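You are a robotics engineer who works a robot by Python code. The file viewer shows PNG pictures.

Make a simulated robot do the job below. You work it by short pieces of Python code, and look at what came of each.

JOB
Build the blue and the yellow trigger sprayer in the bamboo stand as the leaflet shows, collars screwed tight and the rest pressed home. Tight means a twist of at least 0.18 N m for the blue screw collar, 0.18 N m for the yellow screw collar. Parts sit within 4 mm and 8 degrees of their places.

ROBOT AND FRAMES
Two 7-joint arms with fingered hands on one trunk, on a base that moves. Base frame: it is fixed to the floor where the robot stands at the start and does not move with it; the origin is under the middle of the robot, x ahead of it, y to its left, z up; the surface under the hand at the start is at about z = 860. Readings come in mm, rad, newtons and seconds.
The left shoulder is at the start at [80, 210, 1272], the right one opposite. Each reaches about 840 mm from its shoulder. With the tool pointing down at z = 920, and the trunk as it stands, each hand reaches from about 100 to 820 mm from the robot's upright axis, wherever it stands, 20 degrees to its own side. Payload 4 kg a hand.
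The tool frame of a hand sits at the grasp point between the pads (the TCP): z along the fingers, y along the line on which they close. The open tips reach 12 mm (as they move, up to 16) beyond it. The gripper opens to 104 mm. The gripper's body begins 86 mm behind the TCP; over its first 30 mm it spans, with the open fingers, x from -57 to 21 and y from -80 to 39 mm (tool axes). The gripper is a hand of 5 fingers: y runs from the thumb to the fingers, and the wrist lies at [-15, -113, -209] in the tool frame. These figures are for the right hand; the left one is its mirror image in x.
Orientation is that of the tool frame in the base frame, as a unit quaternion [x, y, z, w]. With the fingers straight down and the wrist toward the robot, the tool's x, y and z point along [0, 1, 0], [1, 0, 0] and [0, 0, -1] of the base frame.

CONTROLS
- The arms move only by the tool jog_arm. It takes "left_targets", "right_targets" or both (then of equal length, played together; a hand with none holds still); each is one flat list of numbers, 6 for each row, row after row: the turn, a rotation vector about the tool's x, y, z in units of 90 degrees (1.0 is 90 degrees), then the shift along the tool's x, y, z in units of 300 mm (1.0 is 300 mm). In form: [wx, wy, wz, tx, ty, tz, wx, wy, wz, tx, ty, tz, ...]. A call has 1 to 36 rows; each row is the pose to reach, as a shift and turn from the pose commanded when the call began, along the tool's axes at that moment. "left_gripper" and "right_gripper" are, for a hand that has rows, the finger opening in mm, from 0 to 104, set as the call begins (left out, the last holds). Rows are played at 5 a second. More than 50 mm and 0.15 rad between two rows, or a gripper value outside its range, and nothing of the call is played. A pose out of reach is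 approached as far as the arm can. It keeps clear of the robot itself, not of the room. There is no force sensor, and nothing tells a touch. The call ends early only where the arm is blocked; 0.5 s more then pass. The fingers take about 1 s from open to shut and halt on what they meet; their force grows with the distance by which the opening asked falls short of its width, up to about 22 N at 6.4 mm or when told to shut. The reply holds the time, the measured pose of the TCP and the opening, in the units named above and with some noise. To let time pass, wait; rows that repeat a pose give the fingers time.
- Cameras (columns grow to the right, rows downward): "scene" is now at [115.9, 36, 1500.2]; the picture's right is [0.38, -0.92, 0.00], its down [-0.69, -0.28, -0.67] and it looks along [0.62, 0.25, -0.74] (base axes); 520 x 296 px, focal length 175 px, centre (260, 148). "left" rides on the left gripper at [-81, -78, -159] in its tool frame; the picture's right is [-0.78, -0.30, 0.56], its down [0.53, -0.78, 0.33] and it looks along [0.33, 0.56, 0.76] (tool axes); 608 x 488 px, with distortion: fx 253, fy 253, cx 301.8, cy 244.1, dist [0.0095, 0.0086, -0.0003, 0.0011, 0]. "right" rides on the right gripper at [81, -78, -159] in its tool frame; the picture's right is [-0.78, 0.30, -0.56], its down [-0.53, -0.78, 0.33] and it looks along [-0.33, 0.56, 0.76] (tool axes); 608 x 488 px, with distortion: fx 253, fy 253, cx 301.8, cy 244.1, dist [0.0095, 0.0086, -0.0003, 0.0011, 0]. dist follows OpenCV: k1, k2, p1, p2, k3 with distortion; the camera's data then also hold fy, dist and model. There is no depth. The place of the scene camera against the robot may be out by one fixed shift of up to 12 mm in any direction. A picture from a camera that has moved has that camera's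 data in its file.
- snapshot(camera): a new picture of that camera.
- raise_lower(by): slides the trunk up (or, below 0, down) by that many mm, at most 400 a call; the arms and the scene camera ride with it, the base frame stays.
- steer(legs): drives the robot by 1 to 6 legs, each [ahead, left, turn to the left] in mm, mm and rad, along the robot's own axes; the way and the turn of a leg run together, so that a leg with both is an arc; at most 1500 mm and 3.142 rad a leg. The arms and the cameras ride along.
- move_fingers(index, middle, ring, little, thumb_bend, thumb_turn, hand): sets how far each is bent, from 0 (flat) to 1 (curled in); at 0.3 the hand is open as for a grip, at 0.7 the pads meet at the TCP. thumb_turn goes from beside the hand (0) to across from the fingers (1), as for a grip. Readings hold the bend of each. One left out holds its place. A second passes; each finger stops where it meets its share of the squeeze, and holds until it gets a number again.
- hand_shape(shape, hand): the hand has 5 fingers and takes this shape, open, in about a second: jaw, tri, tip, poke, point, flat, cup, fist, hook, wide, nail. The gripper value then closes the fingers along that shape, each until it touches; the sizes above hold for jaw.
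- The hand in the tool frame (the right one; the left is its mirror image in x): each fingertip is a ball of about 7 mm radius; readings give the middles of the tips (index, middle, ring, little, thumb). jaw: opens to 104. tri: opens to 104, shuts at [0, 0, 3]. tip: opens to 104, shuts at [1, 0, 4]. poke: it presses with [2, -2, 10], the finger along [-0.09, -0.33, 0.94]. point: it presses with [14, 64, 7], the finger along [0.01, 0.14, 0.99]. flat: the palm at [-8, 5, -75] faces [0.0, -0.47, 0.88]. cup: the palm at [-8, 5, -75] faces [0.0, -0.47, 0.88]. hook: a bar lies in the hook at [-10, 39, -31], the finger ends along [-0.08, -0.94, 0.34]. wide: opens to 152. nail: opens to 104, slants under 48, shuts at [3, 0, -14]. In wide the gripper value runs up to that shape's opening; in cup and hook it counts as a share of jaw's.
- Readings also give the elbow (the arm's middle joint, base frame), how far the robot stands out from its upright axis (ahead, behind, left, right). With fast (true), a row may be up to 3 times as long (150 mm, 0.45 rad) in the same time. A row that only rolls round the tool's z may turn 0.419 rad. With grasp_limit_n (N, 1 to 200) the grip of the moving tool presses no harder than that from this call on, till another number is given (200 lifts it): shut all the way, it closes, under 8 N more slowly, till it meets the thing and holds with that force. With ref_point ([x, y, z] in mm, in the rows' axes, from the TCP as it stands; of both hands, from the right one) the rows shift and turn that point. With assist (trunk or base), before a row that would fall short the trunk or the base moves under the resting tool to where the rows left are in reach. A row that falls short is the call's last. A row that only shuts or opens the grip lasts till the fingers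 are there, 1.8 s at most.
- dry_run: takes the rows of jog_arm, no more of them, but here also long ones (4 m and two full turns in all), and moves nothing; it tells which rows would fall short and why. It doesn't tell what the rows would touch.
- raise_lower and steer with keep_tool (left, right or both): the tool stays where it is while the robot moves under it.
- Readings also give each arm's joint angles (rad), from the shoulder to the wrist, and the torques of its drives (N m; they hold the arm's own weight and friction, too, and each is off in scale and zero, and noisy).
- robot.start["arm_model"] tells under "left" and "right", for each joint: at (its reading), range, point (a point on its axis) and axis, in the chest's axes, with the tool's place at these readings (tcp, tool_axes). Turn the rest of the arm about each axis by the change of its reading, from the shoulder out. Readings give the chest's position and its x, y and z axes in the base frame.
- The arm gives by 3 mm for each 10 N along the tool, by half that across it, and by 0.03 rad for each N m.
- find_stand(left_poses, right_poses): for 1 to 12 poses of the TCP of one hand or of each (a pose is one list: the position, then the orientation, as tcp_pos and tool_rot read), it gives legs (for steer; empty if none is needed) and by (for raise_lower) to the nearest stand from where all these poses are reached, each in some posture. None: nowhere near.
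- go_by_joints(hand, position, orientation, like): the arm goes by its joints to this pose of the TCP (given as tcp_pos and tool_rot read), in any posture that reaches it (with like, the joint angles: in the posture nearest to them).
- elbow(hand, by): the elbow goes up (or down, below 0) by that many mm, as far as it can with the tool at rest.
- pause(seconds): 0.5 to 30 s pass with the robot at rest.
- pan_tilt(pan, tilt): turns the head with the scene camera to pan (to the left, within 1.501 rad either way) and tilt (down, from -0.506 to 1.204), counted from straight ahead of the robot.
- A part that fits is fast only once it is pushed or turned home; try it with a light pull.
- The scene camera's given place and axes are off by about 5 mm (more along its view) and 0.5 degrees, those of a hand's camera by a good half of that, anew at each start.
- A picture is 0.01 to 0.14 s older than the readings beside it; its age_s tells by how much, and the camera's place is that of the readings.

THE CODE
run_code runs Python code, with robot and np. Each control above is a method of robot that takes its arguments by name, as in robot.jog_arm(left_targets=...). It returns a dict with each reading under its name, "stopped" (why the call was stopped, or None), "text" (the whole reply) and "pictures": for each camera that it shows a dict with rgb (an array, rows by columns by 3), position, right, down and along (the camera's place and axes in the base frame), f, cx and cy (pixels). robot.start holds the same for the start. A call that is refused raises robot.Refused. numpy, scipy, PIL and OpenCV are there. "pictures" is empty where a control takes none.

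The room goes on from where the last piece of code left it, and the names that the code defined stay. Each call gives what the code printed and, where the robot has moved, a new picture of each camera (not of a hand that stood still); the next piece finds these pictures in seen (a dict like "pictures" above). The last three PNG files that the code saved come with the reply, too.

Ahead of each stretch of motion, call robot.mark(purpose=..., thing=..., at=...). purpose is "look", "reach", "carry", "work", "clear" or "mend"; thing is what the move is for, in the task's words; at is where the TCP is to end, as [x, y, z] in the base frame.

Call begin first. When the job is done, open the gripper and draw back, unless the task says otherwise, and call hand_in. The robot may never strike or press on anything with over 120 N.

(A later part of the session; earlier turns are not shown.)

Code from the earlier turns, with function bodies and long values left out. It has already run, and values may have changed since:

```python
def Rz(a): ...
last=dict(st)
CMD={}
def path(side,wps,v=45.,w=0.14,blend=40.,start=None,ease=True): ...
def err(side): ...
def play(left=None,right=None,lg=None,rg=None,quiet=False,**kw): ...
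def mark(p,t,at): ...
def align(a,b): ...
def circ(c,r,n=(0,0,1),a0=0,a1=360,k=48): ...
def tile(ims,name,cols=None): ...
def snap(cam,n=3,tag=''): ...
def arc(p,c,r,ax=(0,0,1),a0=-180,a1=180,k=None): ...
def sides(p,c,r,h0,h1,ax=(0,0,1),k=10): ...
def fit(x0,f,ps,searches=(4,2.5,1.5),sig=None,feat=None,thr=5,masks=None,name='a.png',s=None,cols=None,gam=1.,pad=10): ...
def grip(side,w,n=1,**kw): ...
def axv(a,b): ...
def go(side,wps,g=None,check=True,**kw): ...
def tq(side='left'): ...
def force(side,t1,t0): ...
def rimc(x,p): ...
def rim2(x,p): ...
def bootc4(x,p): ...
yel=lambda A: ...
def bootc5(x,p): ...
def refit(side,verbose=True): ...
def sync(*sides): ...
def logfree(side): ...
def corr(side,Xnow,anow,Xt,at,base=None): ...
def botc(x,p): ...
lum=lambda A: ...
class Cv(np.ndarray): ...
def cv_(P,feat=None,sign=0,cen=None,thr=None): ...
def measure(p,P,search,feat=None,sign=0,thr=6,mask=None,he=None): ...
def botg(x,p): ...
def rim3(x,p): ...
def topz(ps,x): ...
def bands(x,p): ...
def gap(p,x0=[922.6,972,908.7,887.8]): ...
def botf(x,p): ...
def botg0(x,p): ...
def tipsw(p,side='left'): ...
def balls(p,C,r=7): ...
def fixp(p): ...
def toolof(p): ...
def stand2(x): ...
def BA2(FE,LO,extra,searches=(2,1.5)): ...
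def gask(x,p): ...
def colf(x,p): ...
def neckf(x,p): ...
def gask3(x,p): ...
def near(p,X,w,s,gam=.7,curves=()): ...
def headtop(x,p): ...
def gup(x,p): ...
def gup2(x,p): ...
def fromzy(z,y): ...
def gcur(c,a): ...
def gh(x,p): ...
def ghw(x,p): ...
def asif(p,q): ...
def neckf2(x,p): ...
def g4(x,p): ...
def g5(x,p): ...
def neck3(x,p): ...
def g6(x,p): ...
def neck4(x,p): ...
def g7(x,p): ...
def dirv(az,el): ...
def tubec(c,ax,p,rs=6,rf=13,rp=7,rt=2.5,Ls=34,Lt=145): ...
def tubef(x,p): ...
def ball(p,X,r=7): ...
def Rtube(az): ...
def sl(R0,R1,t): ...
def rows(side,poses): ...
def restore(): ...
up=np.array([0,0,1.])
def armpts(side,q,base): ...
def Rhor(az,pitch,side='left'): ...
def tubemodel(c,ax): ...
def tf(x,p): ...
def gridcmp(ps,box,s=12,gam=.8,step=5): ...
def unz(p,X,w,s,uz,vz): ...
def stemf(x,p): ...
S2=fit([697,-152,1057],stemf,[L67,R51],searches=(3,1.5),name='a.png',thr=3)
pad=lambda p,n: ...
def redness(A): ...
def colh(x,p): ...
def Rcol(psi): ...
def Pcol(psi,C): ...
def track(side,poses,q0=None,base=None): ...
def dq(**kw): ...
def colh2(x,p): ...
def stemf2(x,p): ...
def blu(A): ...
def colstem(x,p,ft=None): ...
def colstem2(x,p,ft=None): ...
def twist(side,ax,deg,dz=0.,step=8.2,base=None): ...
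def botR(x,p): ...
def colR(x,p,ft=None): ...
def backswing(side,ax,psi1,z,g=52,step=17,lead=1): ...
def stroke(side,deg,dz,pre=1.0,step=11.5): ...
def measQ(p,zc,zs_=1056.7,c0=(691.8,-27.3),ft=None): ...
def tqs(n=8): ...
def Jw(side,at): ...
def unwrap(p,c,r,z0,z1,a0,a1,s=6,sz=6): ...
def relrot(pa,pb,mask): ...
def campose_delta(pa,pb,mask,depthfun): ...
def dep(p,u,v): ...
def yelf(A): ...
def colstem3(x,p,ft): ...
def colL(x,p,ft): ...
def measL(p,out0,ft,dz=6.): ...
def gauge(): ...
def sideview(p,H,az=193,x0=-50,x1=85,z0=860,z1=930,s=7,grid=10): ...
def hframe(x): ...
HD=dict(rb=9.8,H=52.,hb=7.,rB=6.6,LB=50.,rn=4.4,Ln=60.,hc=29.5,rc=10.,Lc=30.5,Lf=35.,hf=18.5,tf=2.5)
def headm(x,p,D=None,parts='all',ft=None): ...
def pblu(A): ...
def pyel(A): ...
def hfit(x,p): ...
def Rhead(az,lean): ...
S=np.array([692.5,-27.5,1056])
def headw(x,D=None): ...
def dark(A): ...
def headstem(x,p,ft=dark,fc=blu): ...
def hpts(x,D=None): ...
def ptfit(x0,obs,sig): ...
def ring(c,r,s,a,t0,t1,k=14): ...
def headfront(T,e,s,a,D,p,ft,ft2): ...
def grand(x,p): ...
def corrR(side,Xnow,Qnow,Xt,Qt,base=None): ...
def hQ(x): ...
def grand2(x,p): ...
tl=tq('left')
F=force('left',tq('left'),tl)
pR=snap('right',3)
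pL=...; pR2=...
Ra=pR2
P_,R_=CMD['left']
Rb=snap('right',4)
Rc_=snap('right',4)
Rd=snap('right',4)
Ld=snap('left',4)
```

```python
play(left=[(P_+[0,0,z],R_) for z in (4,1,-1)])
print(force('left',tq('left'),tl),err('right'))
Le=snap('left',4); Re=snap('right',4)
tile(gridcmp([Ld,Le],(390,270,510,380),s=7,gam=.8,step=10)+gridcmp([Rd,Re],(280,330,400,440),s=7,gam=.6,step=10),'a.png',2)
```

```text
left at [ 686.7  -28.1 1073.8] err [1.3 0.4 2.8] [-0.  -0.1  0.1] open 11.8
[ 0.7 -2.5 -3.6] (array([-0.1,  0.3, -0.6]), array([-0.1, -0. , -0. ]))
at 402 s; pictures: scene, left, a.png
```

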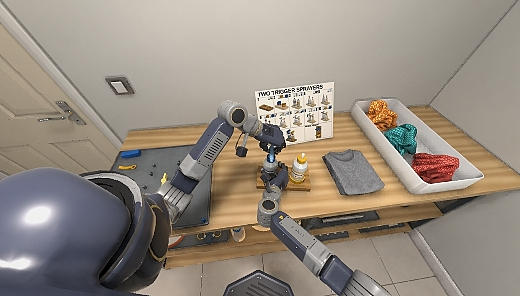

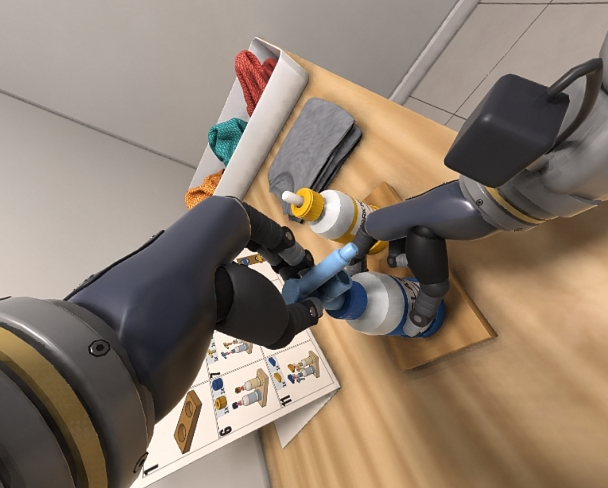

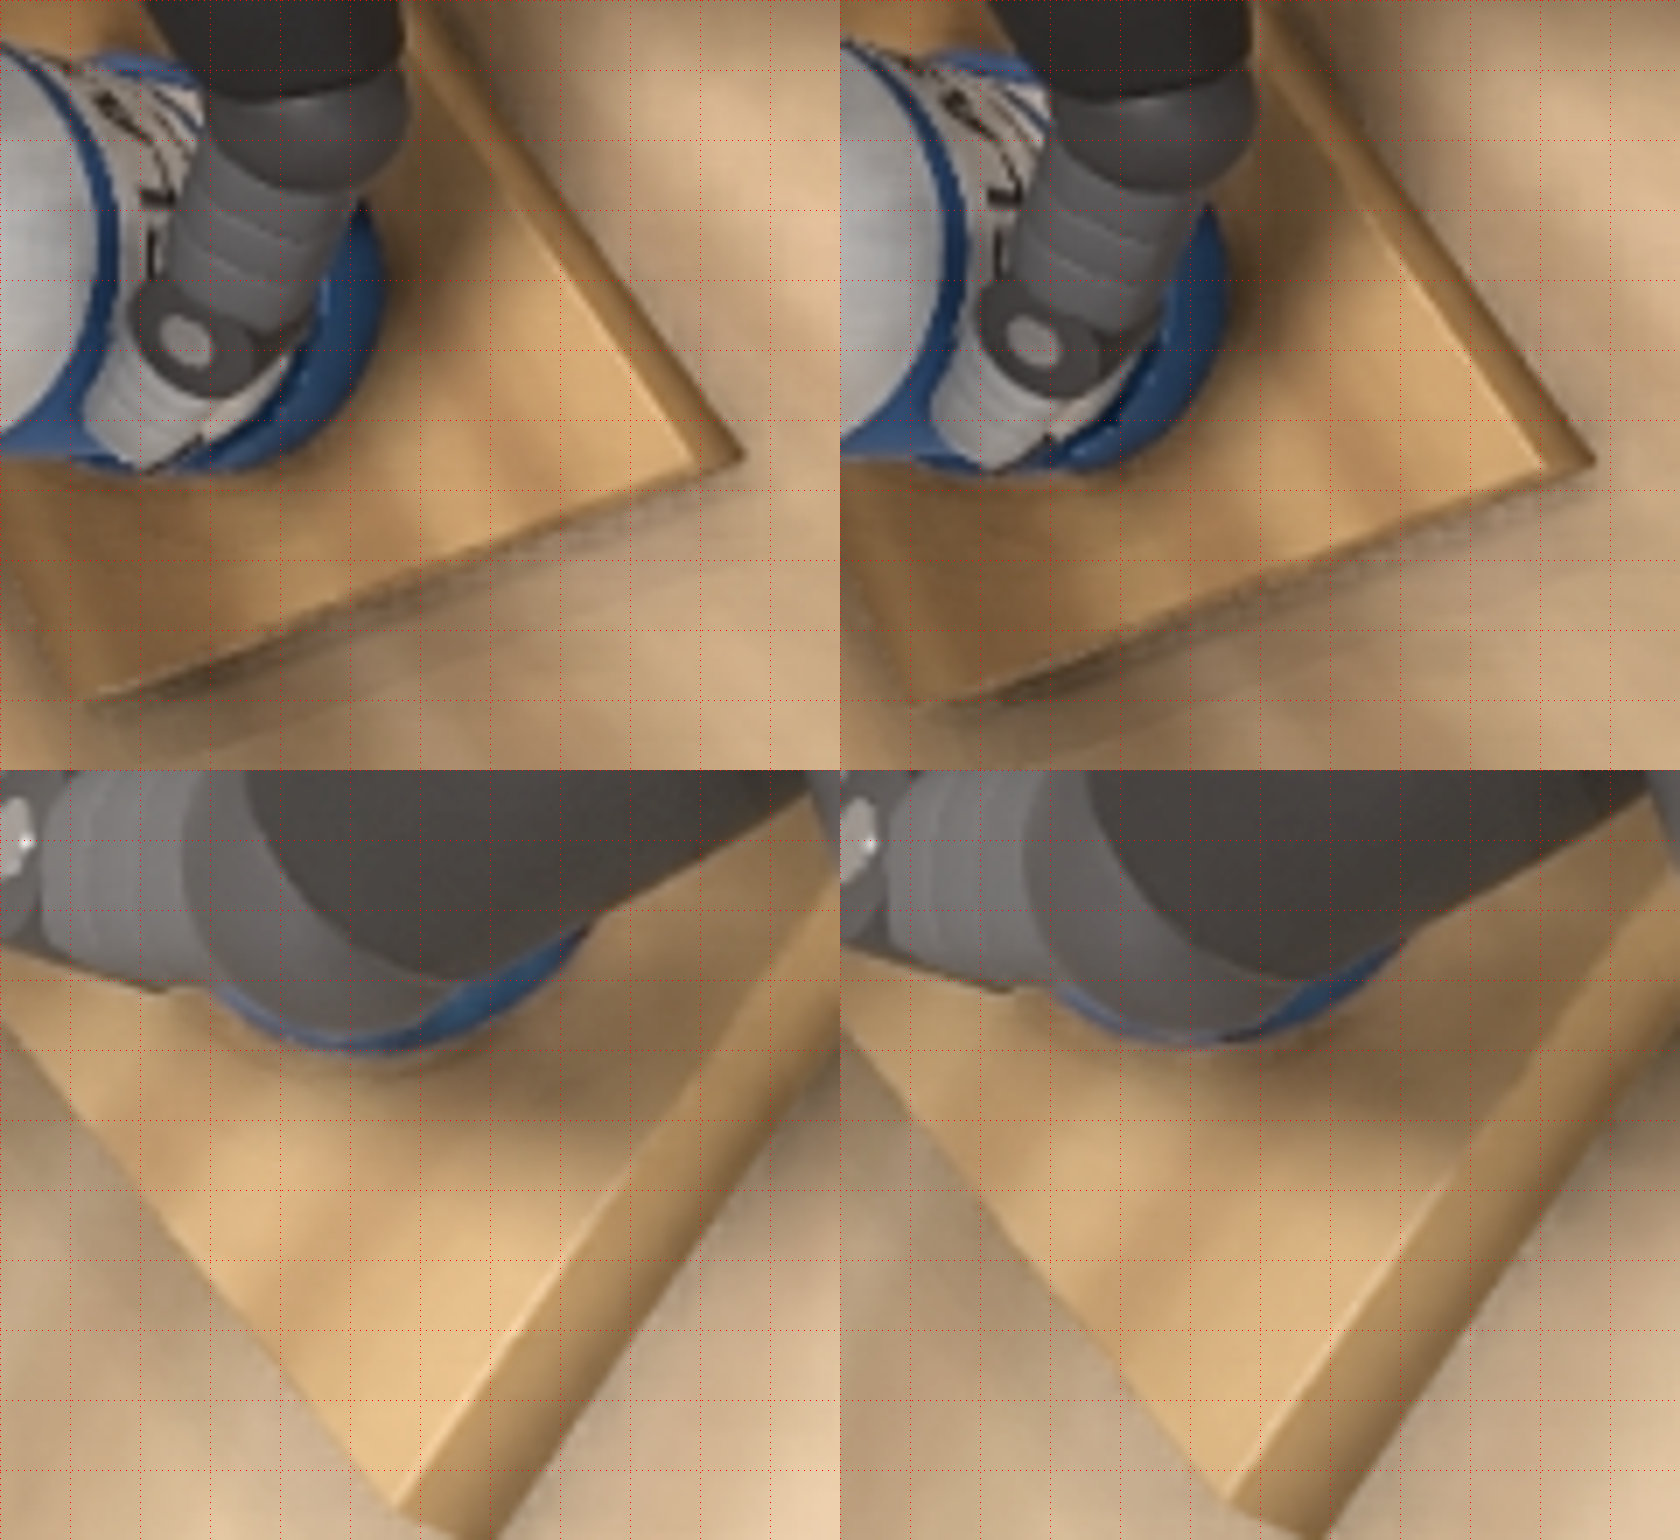

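```python
PR,RR=CMD['right']; PL,RL=CMD['left']
xY=np.array([609.6,428.8,917.0,193.5,3.7,0]); T,e,s,a=hframe(xY); G=T-a*13
Rk=Rhead(193.5,20); Pk=G-Rk@np.array([0,-0.5,3.7])
pl=[(PL+[0,0,2],RL)]*2+path('left',[(PL+[-6,0,45],RL,22),(np.array([660,130,1110.]),sl(RL,Rk,.5)),(Pk+[0,-10,85],Rk),(Pk+[-3,0,34],Rk,25)],blend=25)
Rh2=Rhor(60,25,'right'); Ph2=np.r_[S2[:2]+[1.3,1.5],956]-Rh2@np.array([0,0,2.0]); back=-dirv(48,0)
pr=[(PR,RR)]*2+path('right',[(PR+[-92,-8,12],RR,25),(np.array([588,-140,978.]),sl(RR,Rh2,.6)),(Ph2+back*85+[0,0,12],Rh2),(Ph2,Rh2,22)],blend=25,v=36)
n=max(len(pl),len(pr)); t=dq(left=pad(pl,n),right=pad(pr,n)); print(len(pl),len(pr),t)
if t.startswith('every'):
    mark('reach','yellow head',Pk)
    play(left=pl,right=pr,lg=36,rg=96)
    logfree('left');logfree('right')
    pL=snap('left',4); pR=snap('right',4); L90=pL; R70=pR
    p_=dict(pL); x=fit(xY,lambda x,p:headm(x,p,ft=pyel),[p_],searches=(4,2.5,1.3),sig=[3,3,.5,3,1,.7],name='a.png',thr=3)
```

```text
18 17 every row is in reach
left at [607.4 428.7 940.5] err [ 1.1  0.5 -1. ] [-0.1  0.3 -0.1] open 35.5
right at [ 694.2 -152.7  957.9] err [-1.8  0.1  1.1] [-0.1  0.1  0.1] open 95.7
fit [609.  431.3 917.  193.3   3.8  -1.8] sd [0.6 0.3 0.5 0.3 0.5 0.6] med 0.2 n 76
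at 407 s; pictures: scene, right, left, a.png
```

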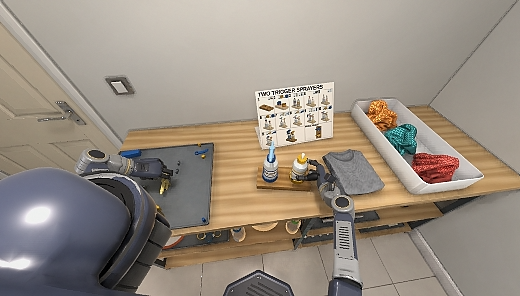

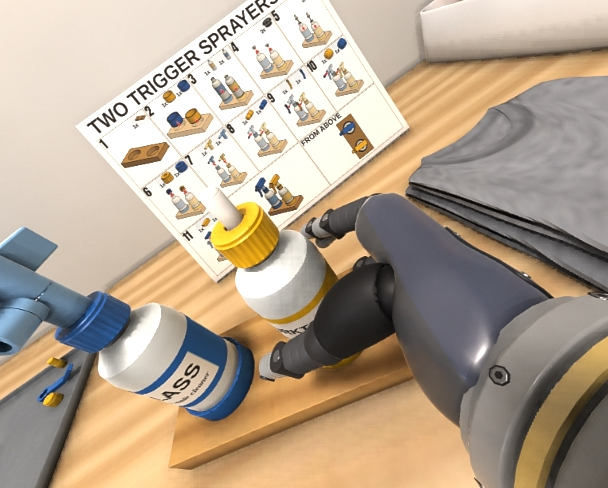

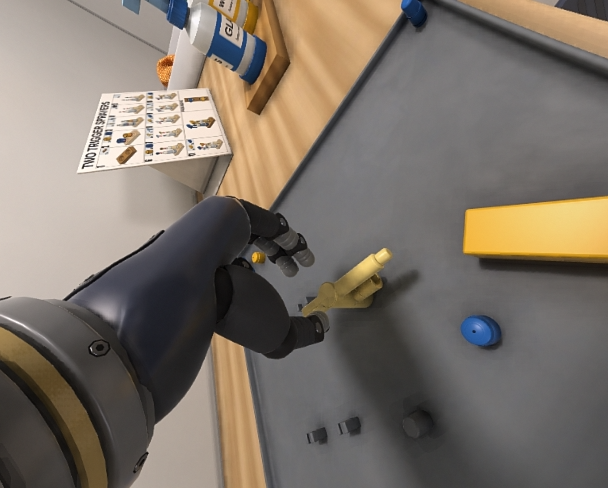

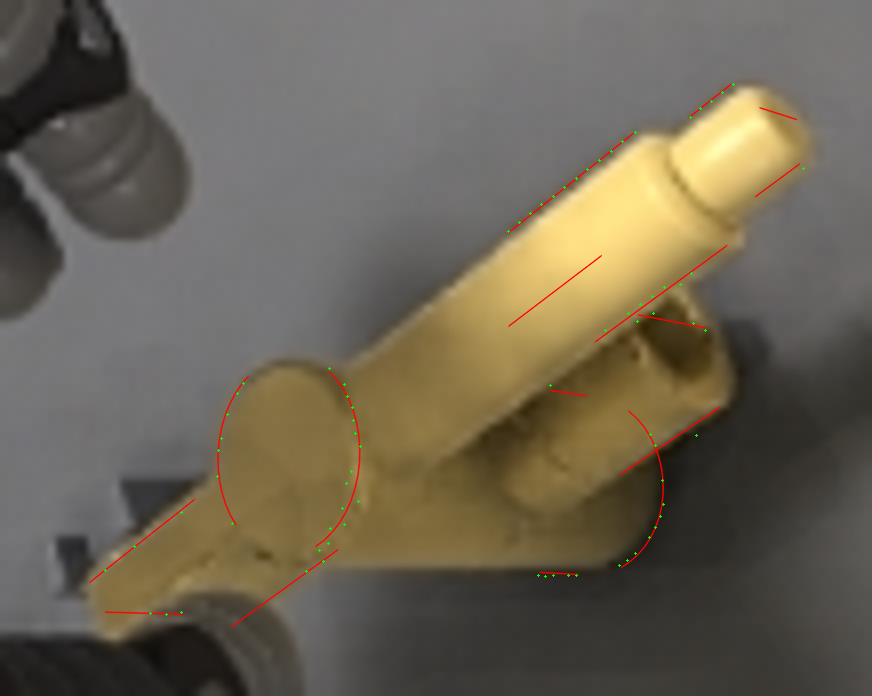

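```python
Pt,Rt=toolof(L90); print(Pt-CMD['left'][0])
T,e,s,a=hframe(x); G=T-a*12-e*2.0
Pk=G-Rk@np.array([0,-0.5,3.7])-(Pt-CMD['left'][0])*.5
PR,RR=CMD['right']
pl=path('left',[(Pk+[-1,0,14],Rk,10),(Pk,Rk,7)])
play(left=pl[:2],right=[(PR+[.5,0,0],RR)]*2,rg=68,lg=31,grasp_limit_n=200,quiet=True)
play(left=pl[2:],right=[CMD['right']]*(len(pl)-2),rg=0,grasp_limit_n=18)
pa=snap('left',3)
grip('left',0,n=2,grasp_limit_n=16)
pL=snap('left',4); L91=pL
mark('carry','yellow head',[694,-152,1075])
go('left',[(CMD['left'][0]+[0,0,50],None,12)])
L92=snap('left',4); print(last['left_fingertips'],last['left_opening'])
tile(gridcmp([pa,L91,L92],(270,225,375,335),s=6),'a.png')
```

```text
[ 1.8  0.4 -0.9]
left at [609.5 431.6 907.1] err [-0.1  0.3 -1.9] [-0.   0.3 -0.2] open 29.9
right at [ 694.5 -152.5  957.9] err [-1.9  0.3  0.9] [-0.1  0.1  0.1] open 57.1
left at [609.3 432.  906.8] err [-0.3  0.7 -2.2] [-0.   0.3 -0.2] open 14.5
tips [[-7.9, 15.1, 3.4], [9.9, 11.6, 3.8], [25.2, -7.2, -63.2], [36.2, -7.5, -68.3], [-0.7, -14.2, 2.6]]
left at [609.9 430.9 958.7] err [ 0.3 -0.4 -0.3] [-0.   0.3 -0.2] open 14.3
[[-7.9, 15.1, 3.4], [9.1, 12.6, 4.4], [25.2, -3.7, -66.4], [37.1, -5.4, -70.3], [-0.1, -13.7, 1.9]] 14.3
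at 412 s; pictures: scene, right, left, a.png
```

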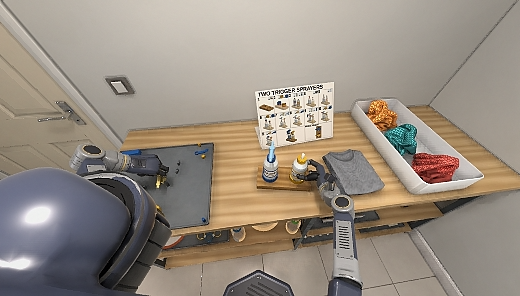

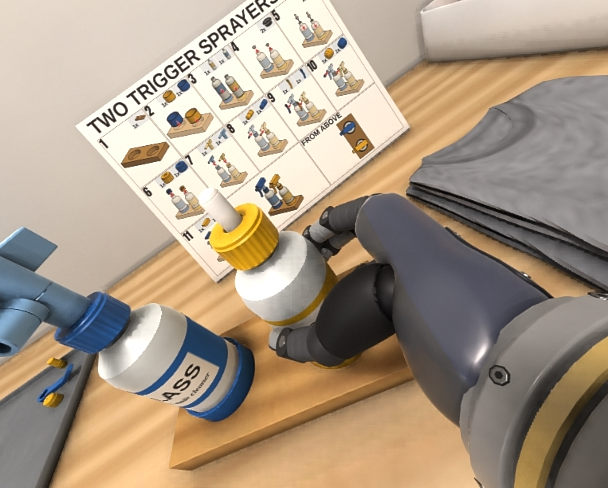

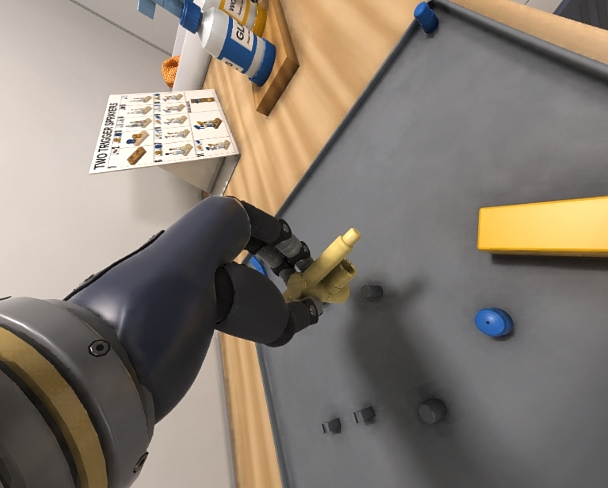

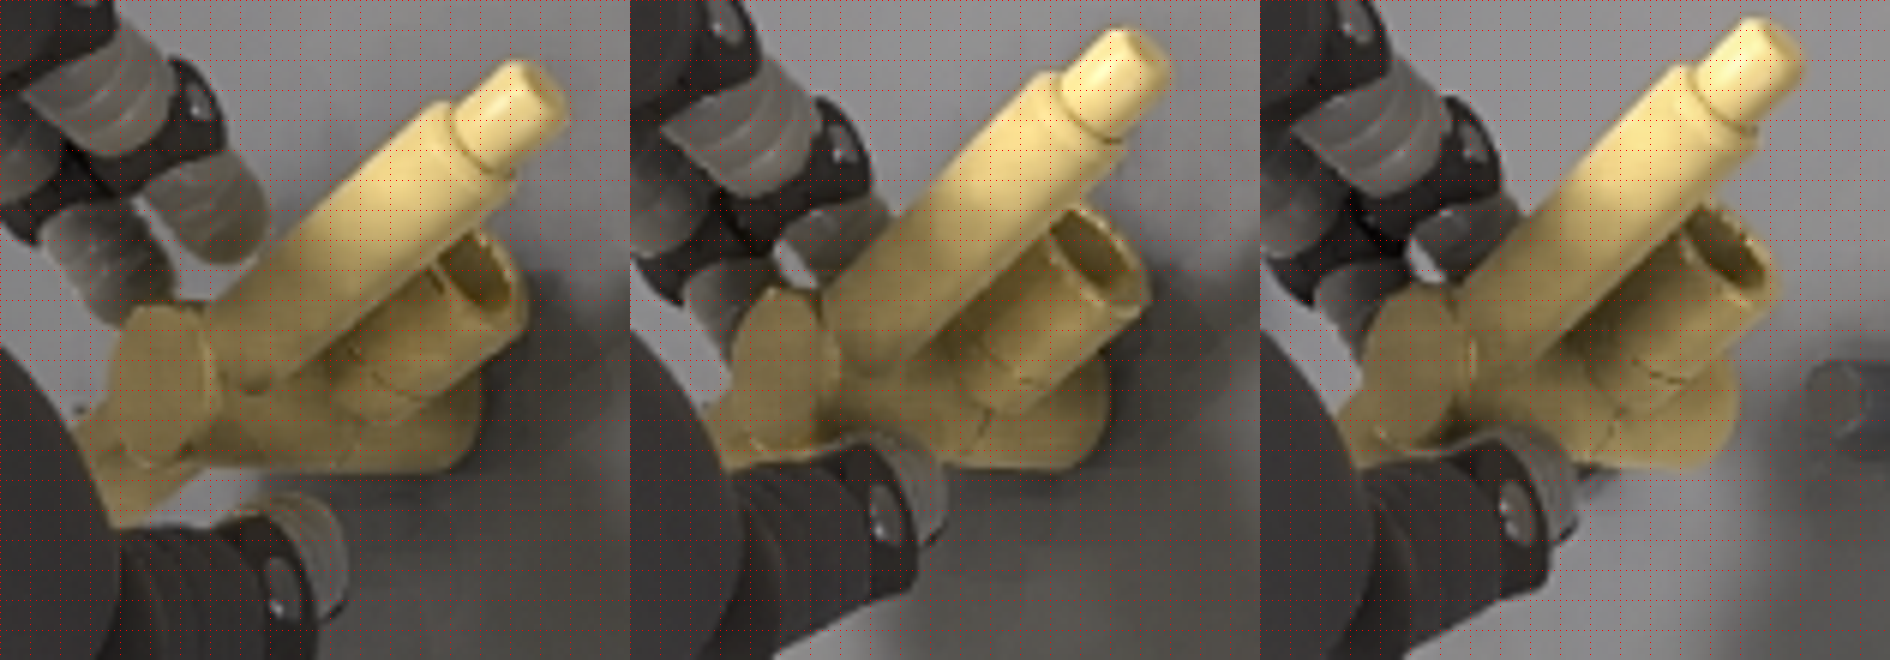

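```python
Pt,Rt=toolof(L92); p_=dict(L92)
x=fit(np.r_[Pt+[-1,-1,9.5],196,3.5,0],lambda x,p:headm(x,p,ft=pyel),[p_],searches=(5,3,1.5),sig=[2,2,1,4,3,3],name=None,thr=3)
PL,RL=CMD['left']
P1,R1=corrR('left',hpts(x)['bot'],hQ(x),[695,-152,1056+13],Rz(181.7),base=((Pt+PL)/2,RL)); print(P1)
go('left',[(PL+[12,-50,85],RL),(np.array([680,110,1148.]),R1),(np.array([695,-110,1150.]),R1),(P1+[0,0,18],R1,25),(P1,R1,12)])
logfree('left')
pL=snap('left',4); pR=snap('right',4); L93=pL; R71=pR
print(last['left_fingertips'],last['left_opening'])
S=np.array([695,-152,1056.]); x_=np.r_[S+[0,0,13+HD['H']],181.7,0,0]
tile([near(pR,S+[-15,0,35],110,4,curves=headw(x_)+[circ(S,4.6)]),near(pL,S+[-15,0,35],62,7,curves=headw(x_)+[circ(S,4.6)])],'a.png')
```

```text
fit [608.8 431.  968.9 198.7   3.8   1.9] sd [1.  0.5 0.8 0.5 0.6 0.6] med 0.25 n 65
[ 695.7 -151.8 1110.4]
left at [ 695.4 -152.7 1111.2] err [-0.3 -0.9  0.8] [ 0.2 -0.   0.1] open 14.8
[[-7.9, 15.1, 3.4], [9.1, 12.6, 4.4], [25.2, -3.7, -66.4], [37.1, -5.4, -70.3], [-0.7, -13.4, 2.7]] 14.8
at 416 s; pictures: scene, left, a.png
```

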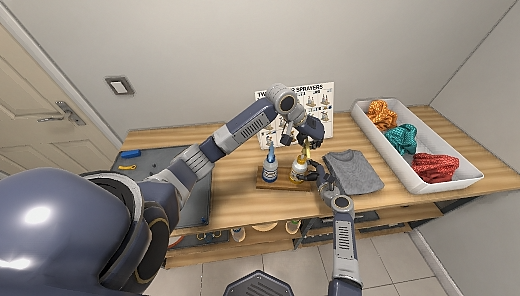

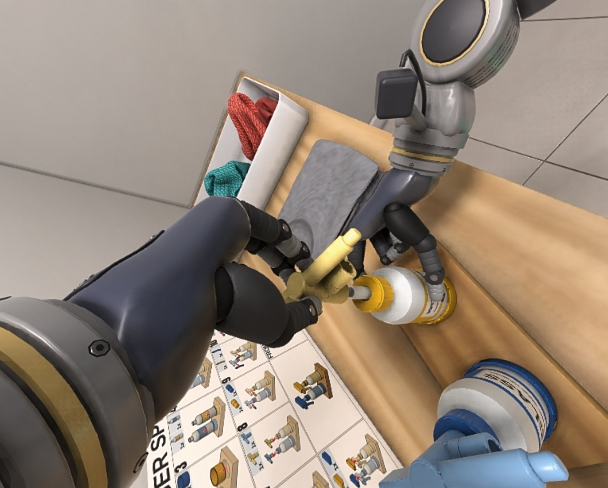

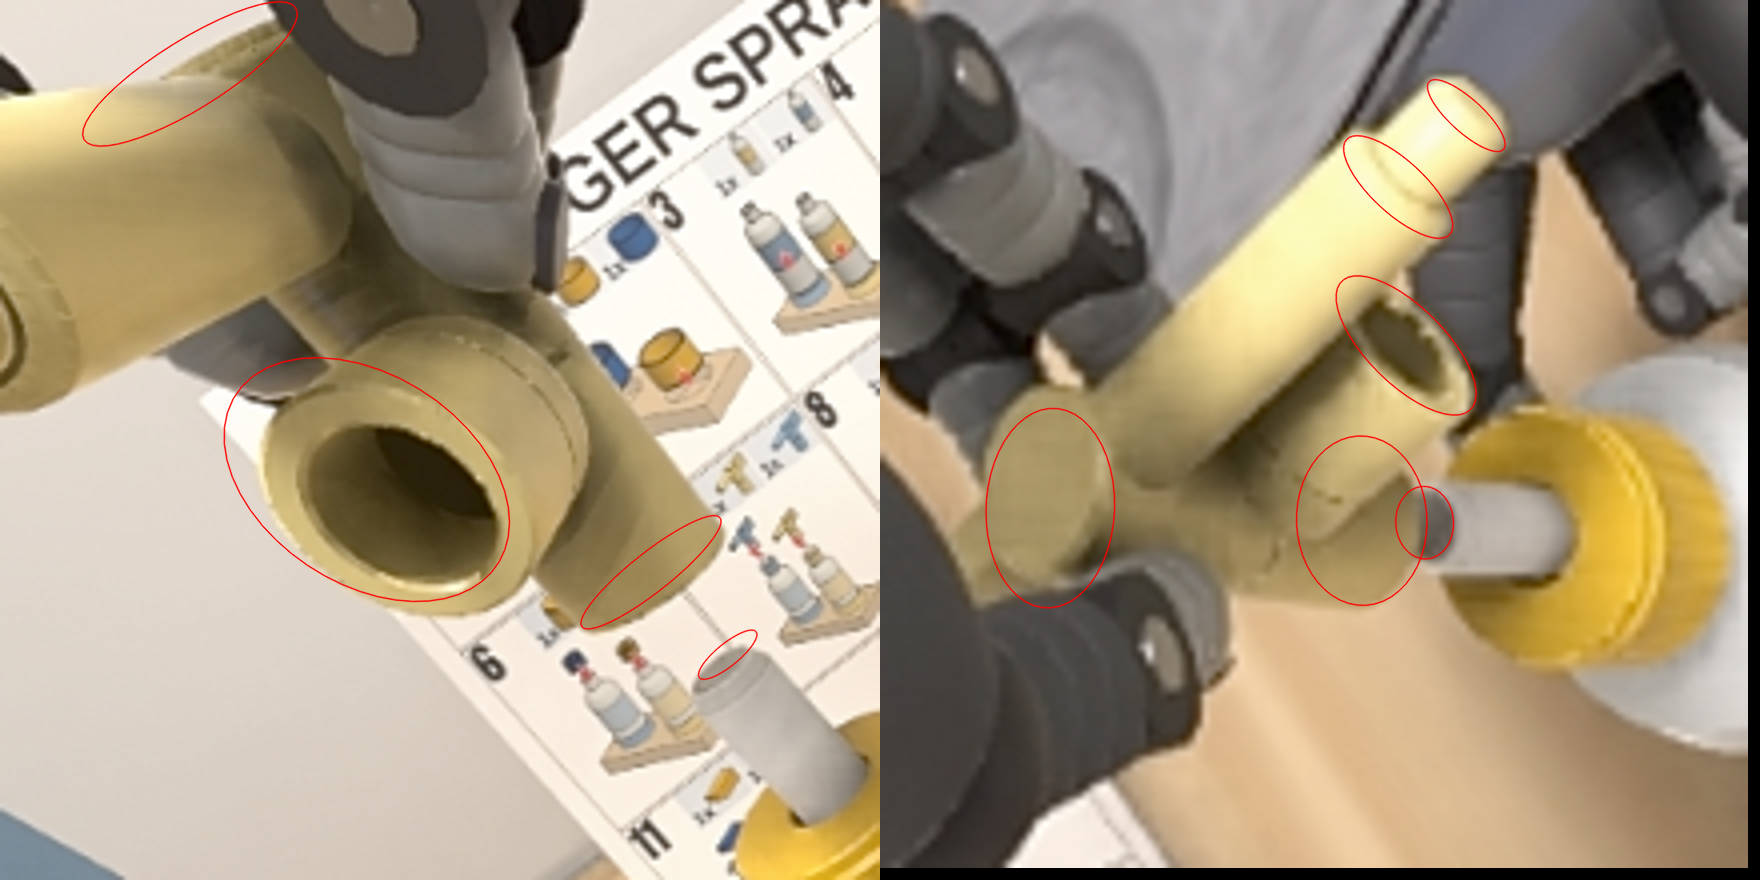

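```python
A=(R71,S+[-15,0,35],110,4); Bv=(L93,S+[-15,0,35],62,7)
obs=[('mouth',unz(*A,397,497)),('bot',unz(*A,650,583)),('stem',unz(*A,728,668)),('top',unz(*Bv,166,490)),('nose',unz(*Bv,592,108)),('mouth',unz(*Bv,527,350)),('stem',unz(*Bv,552,526))]
v=ptfit(np.r_[x_,S,0,0,0],obs,np.array([4,4,4,5,5,5,2,2,1,1,1.5,1.]))
def nb(A): return -np.asarray(A,float)[...,2]
def gy(A): A=np.asarray(A,float); return (A[...,1]-A[...,2])/(A.sum(-1)+30)*600
def gr(A): A=np.asarray(A,float); return (A[...,1]-A[...,0])/(A.sum(-1)+30)*1200
def yfit(x,p,low=False):
    D=HD; o_=np.array(x[11:14]) if p['cam']=='right' else np.zeros(3)
    T,e,s,a=hframe(np.r_[x[:3]+o_,x[3:6]]); B=T-a*D['hb']; C=T-a*D['hc']; Bo=T-a*D['H']
    S=np.array(x[6:9])+o_; b=axv(x[9],x[10]); Ct=S-b*23
    if p['cam']=='right':
        sd=sides(p,T,D['rb'],-D['H']+1.5,-28,a,k=14); k=0 if (sd[0][0]-T)@s>0 else 1
        o=[cv_(sd[k],nb,-1,T-a*40),cv_(sd[1-k][:4],nb,-1,T-a*47),cv_(arc(p,Bo,D['rb']-.3,a,a0=-70,a1=70),nb,-1,T-a*45),cv_(circ(C+e*D['Lc'],6.5,e,k=40),lum,1,C+e*D['Lc']),cv_(ring(C+e*(D['Lc']-.3),D['rc'],s,a,170,290),nb,-1,C+e*D['Lc'])]
        o+=[cv_(q,nb,-1,B+e*42) for q in sides(p,B,D['rB'],36,D['LB']-3,e,k=8)]
        o+=[cv_(q,lum,1,S-b*12) for q in sides(p,S,5.8,-17,-3,b,k=12)]+[cv_(arc(p,S,4.6,b,a0=110,a1=250),lum,1,S-b*3)]+[cv_(q,yelf,-1,Ct-b*10) for q in sides(p,Ct,17.5,-15,-4,b,k=8)]
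    else:
        o=[cv_(q,gy,-1,B+e*40) for q in sides(p,B,D['rB'],37,D['LB']-2,e,k=8)]+[cv_(q,gy,-1,B+e*55) for q in sides(p,B,D['rn'],D['LB']+4,D['Ln']-2,e,k=5)]
        o+=[cv_(circ(C+e*D['Lc'],6.5,e,k=30),lum,1,C+e*D['Lc'])]
        o+=[cv_(arc(p,T,D['rb']-.3,a,a0=110,a1=170),gy,-1,T),cv_(arc(p,T,D['rb']-.3,a,a0=-50,a1=-5),lum,-1,T)]
        o+=[cv_(arc(p,Bo,D['rb']-.2,a,a0=-80,a1=30),lum,1,T-a*45),cv_(sides(p,T,D['rb'],-49,-36,a,k=8)[1],lum,1,T-a*43)]
        o+=[cv_(q,yelf,1,S-b*12) for q in sides(p,S,5.8,-21,-11,b,k=8)]
        o+=[cv_(arc(p,Ct,16.5,b,a0=100,a1=145),yelf,-1,Ct),cv_(arc(p,Ct,16.5,b,a0=215,a1=260),yelf,-1,Ct),cv_(arc(p,Ct-b*21.3,17.5,b,a0=-60,a1=60),yelf,-1,Ct-b*10)]
    return o
xy_=fit(np.r_[v[:9],0,0,v[9:12]],yfit,[L93,R71],searches=(3,2,1.3),sig=[3,3,3,4,4,4,2,2,1,.7,.7,1,1.5,1],name='b.png',thr=4,s=4)
print(hpts(xy_[:6])['bot']-xy_[6:9])
```

```text
[ 695.2 -154.1 1119.4  181.6    0.7   -4.3  694.1 -150.8 1055.4   -0.2   -0.7   -0.4] [-0.1  0.7  0.  -0.6  0.  -0.5 -0.1  0.2 -0.8 -0.   0.5 -0.3  0.5  0.1]
fit [ 695.5 -155.  1119.3  181.9    1.9   -2.9  694.6 -151.8 1055.8   -1.5   -1.5   -1.3    1.1   -0.5] sd [0.4 0.6 0.7 0.3 0.3 0.5 0.7 0.4 0.7 1.  0.6 0.5 0.4 0.7] med 0.15 n 228
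[ 2.5 -0.6 12.5]
at 416 s; pictures: none, as the robot has not moved
```

View /workdir/runs/start0/b.png

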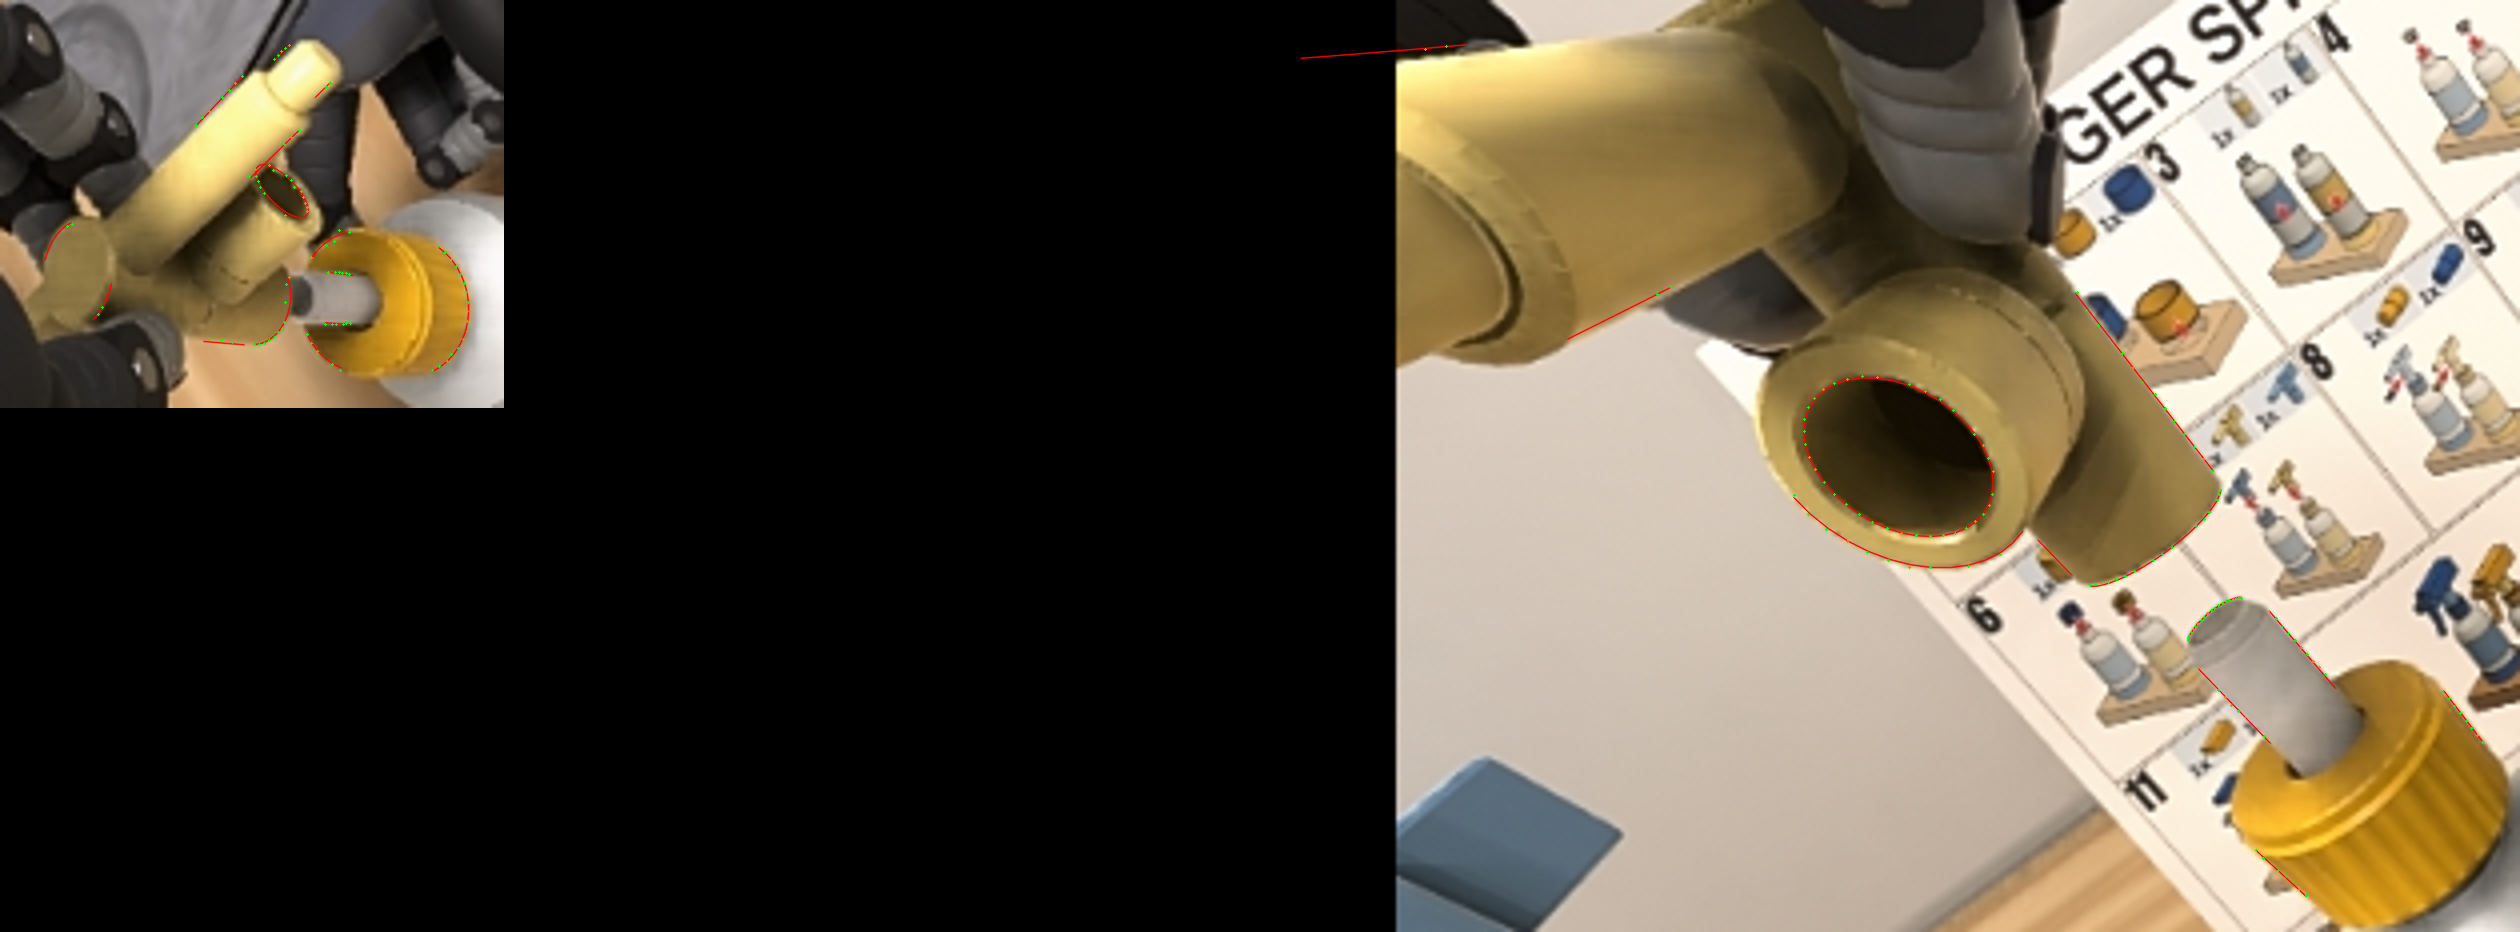

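```python
Sx=xy_[6:9].copy(); Pt,Rt=toolof(L93)
base_=((CMD['left'][0]+Pt)/2,CMD['left'][1])
Qt=align(up,axv(-.6,-.6))@Rz(181.7)
P1,R1=corrR('left',hpts(xy_[:6])['bot'],hQ(xy_[:6]),Sx+[0,0,4.0],Qt,base=base_)
go('left',[(P1+[0,0,4],R1,3),(P1,R1,3)],blend=0)
pL=snap('left',4); pR=snap('right',4); L94=pL; R72=pR
x0=np.r_[Sx+[-.5,-.5,4+HD['H']],181.7,.6,-.6,xy_[6:14]]
x2=fit(x0,yfit,[pL,pR],searches=(4,2.5,1.3),sig=[2,2,2,2,2,2,1,1,1,.5,.5,.7,.7,.7],name='b.png',thr=4,s=3)
print(hpts(x2[:6])['bot']-x2[6:9])
```

```text
left at [ 694.4 -151.8 1102.3] err [ 0.  -1.8  0.5] [ 0.  -0.2 -0.2] open 14.4
fit [ 693.9 -154.2 1111.6  180.1    1.5   -1.9  694.6 -151.2 1055.3   -1.5   -1.5   -0.9    0.8   -0.2] sd [0.4 0.7 0.7 0.4 0.2 0.7 0.5 0.4 0.7 0.4 0.3 0.5 0.4 0.7] med 0.15 n 220
[ 0.6 -1.3  5.2]
at 418 s; pictures: scene, left, b.png
```

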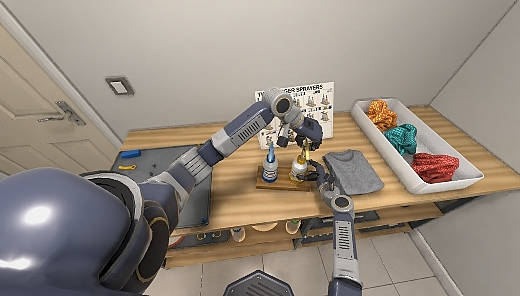

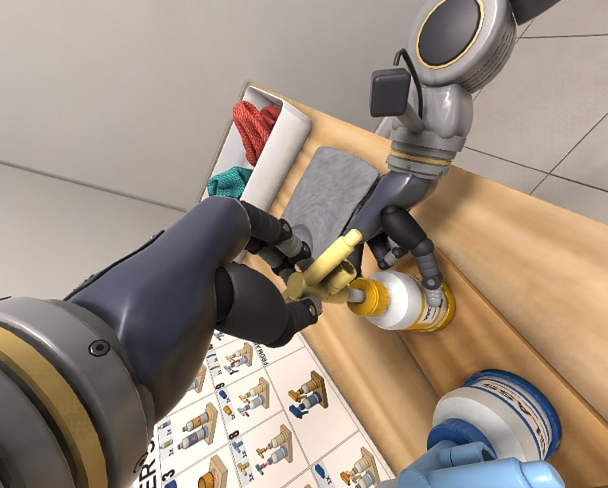

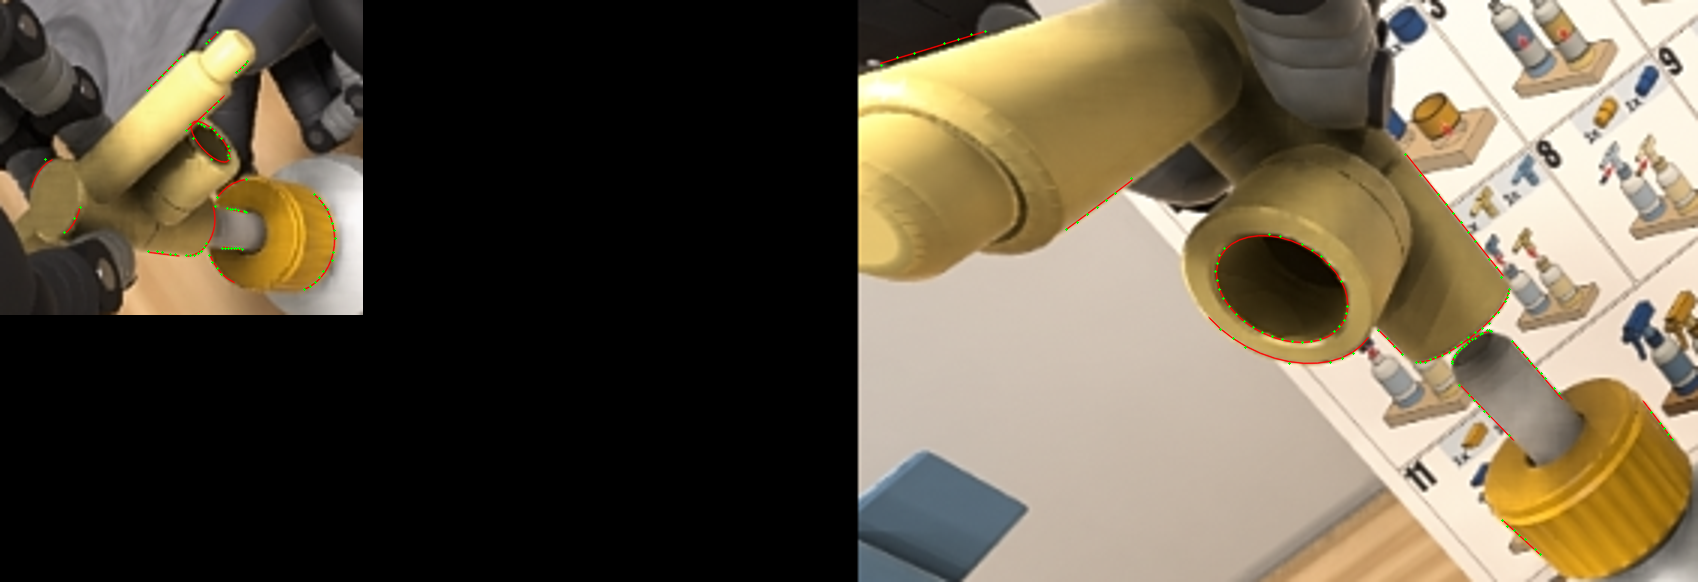

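```python
P_,R_=CMD['left']; P_=P_+[-0.5,0.8,0]; R_=Rz(1.0)@R_
tl=tq('left')
play(left=[(P_+[0,0,-z],R_) for z in (1.5,4.5,8,11.5,15,18)])
F=force('left',tq('left'),tl); print(F)
if abs(F[2])<6:
    play(left=[(P_+[0,0,-z],R_) for z in (21,24,26.5,28.5,30)])
    print(force('left',tq('left'),tl)); Ra=snap('right',4)
    mark('work','yellow head',P_+[0,0,-35])
    play(left=[(P_+[0,0,-z],R_) for z in (32,34,36,36.5)],grasp_limit_n=200)
    print(force('left',tq('left'),tl)); Rb=snap('right',4)
    tile(gridcmp([Ra,Rb],(110,100,300,280),s=4,gam=.7,step=10),'a.png')
else: tile([near(snap('right',3),S+[-15,0,5],100,4)],'a.png')
```

```text
left at [ 694.8 -149.7 1083.2] err [ 0.9 -0.5 -0.6] [ 0.1 -0.1  0.1] open 14.3
[-0.5 -0.6  1. ]
left at [ 693.4 -150.2 1073.8] err [-0.5 -1.   2. ] [-0.  -0.2  0.1] open 14.4
[-1.3 -0.7 -3.8]
left at [ 693.  -149.2 1074.8] err [-0.9  0.   9.5] [-0.5 -0.3  0.1] open 13.4
[  0.5  -4.  -15.4]
at 422 s; pictures: scene, left, a.png
```

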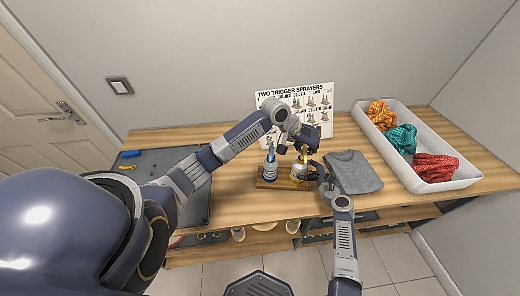

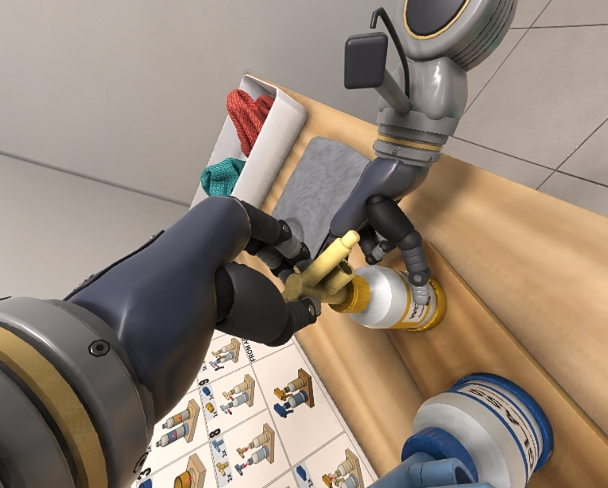

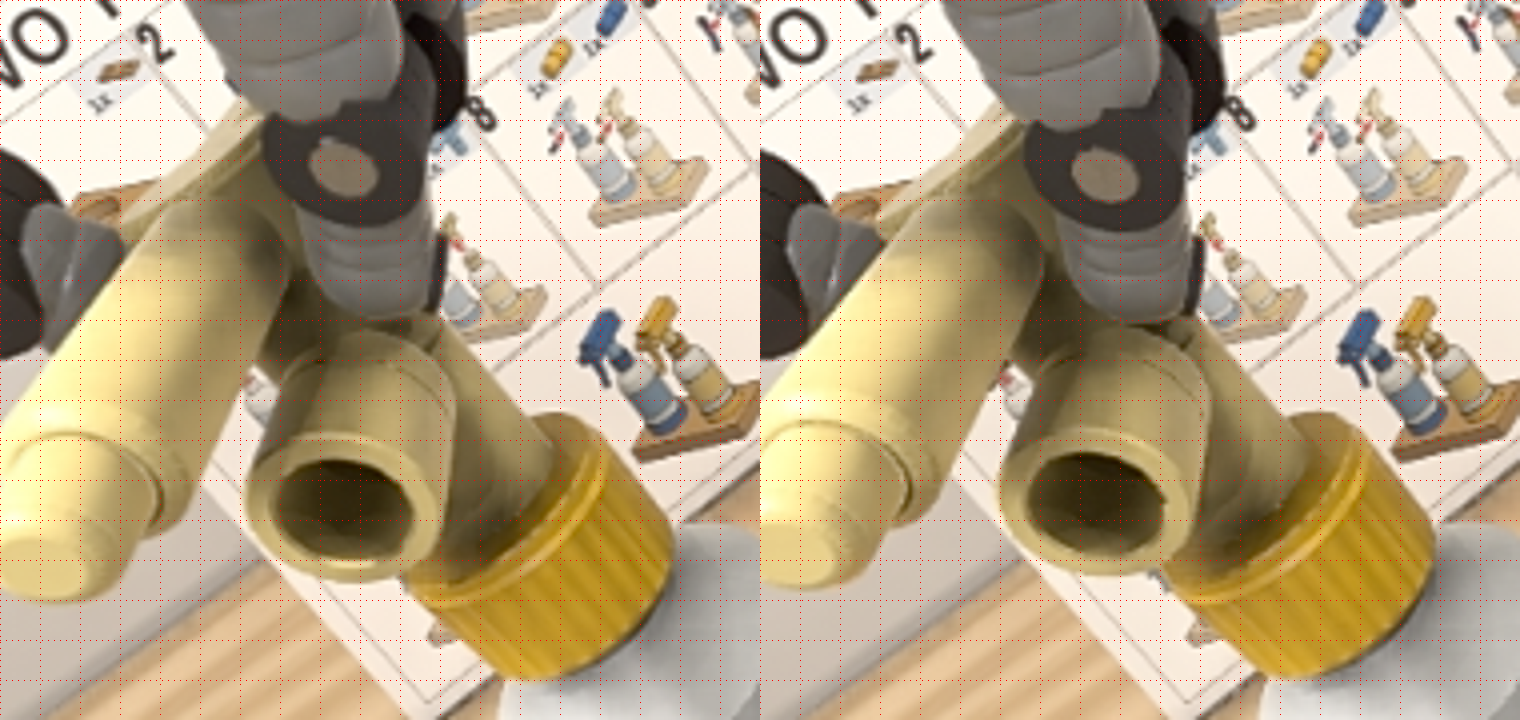

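```python
e0=err('right')[0]
play(left=[(P_+[0,0,-z],R_) for z in (32,28,25,23)])
print(force('left',tq('left'),tl),err('right')[0]-e0); Rc_=snap('right',4)
play(left=[(P_+[0,0,-z],R_) for z in (25.5,28.5,30)])
print(force('left',tq('left'),tl),err('right')[0]-e0); Rd=snap('right',4); Ld=snap('left',4)
tile(gridcmp([Rb,Rc_,Rd],(130,130,300,280),s=4,gam=.7,step=10),'a.png')
```

```text
left at [ 693.9 -149.4 1078.5] err [ 0.  -0.2 -0.3] [ 0.1  0.1 -0. ] open 12.6
[ 0.6 -2.1  6. ] [0.7 1.2 2.1]
left at [ 693.4 -149.3 1074.3] err [-0.5 -0.1  2.5] [-0.2 -0.1 -0.1] open 12.6
[-1.9 -0.3 -3.8] [ 0.  -0.5  1. ]
at 424 s; pictures: scene
```

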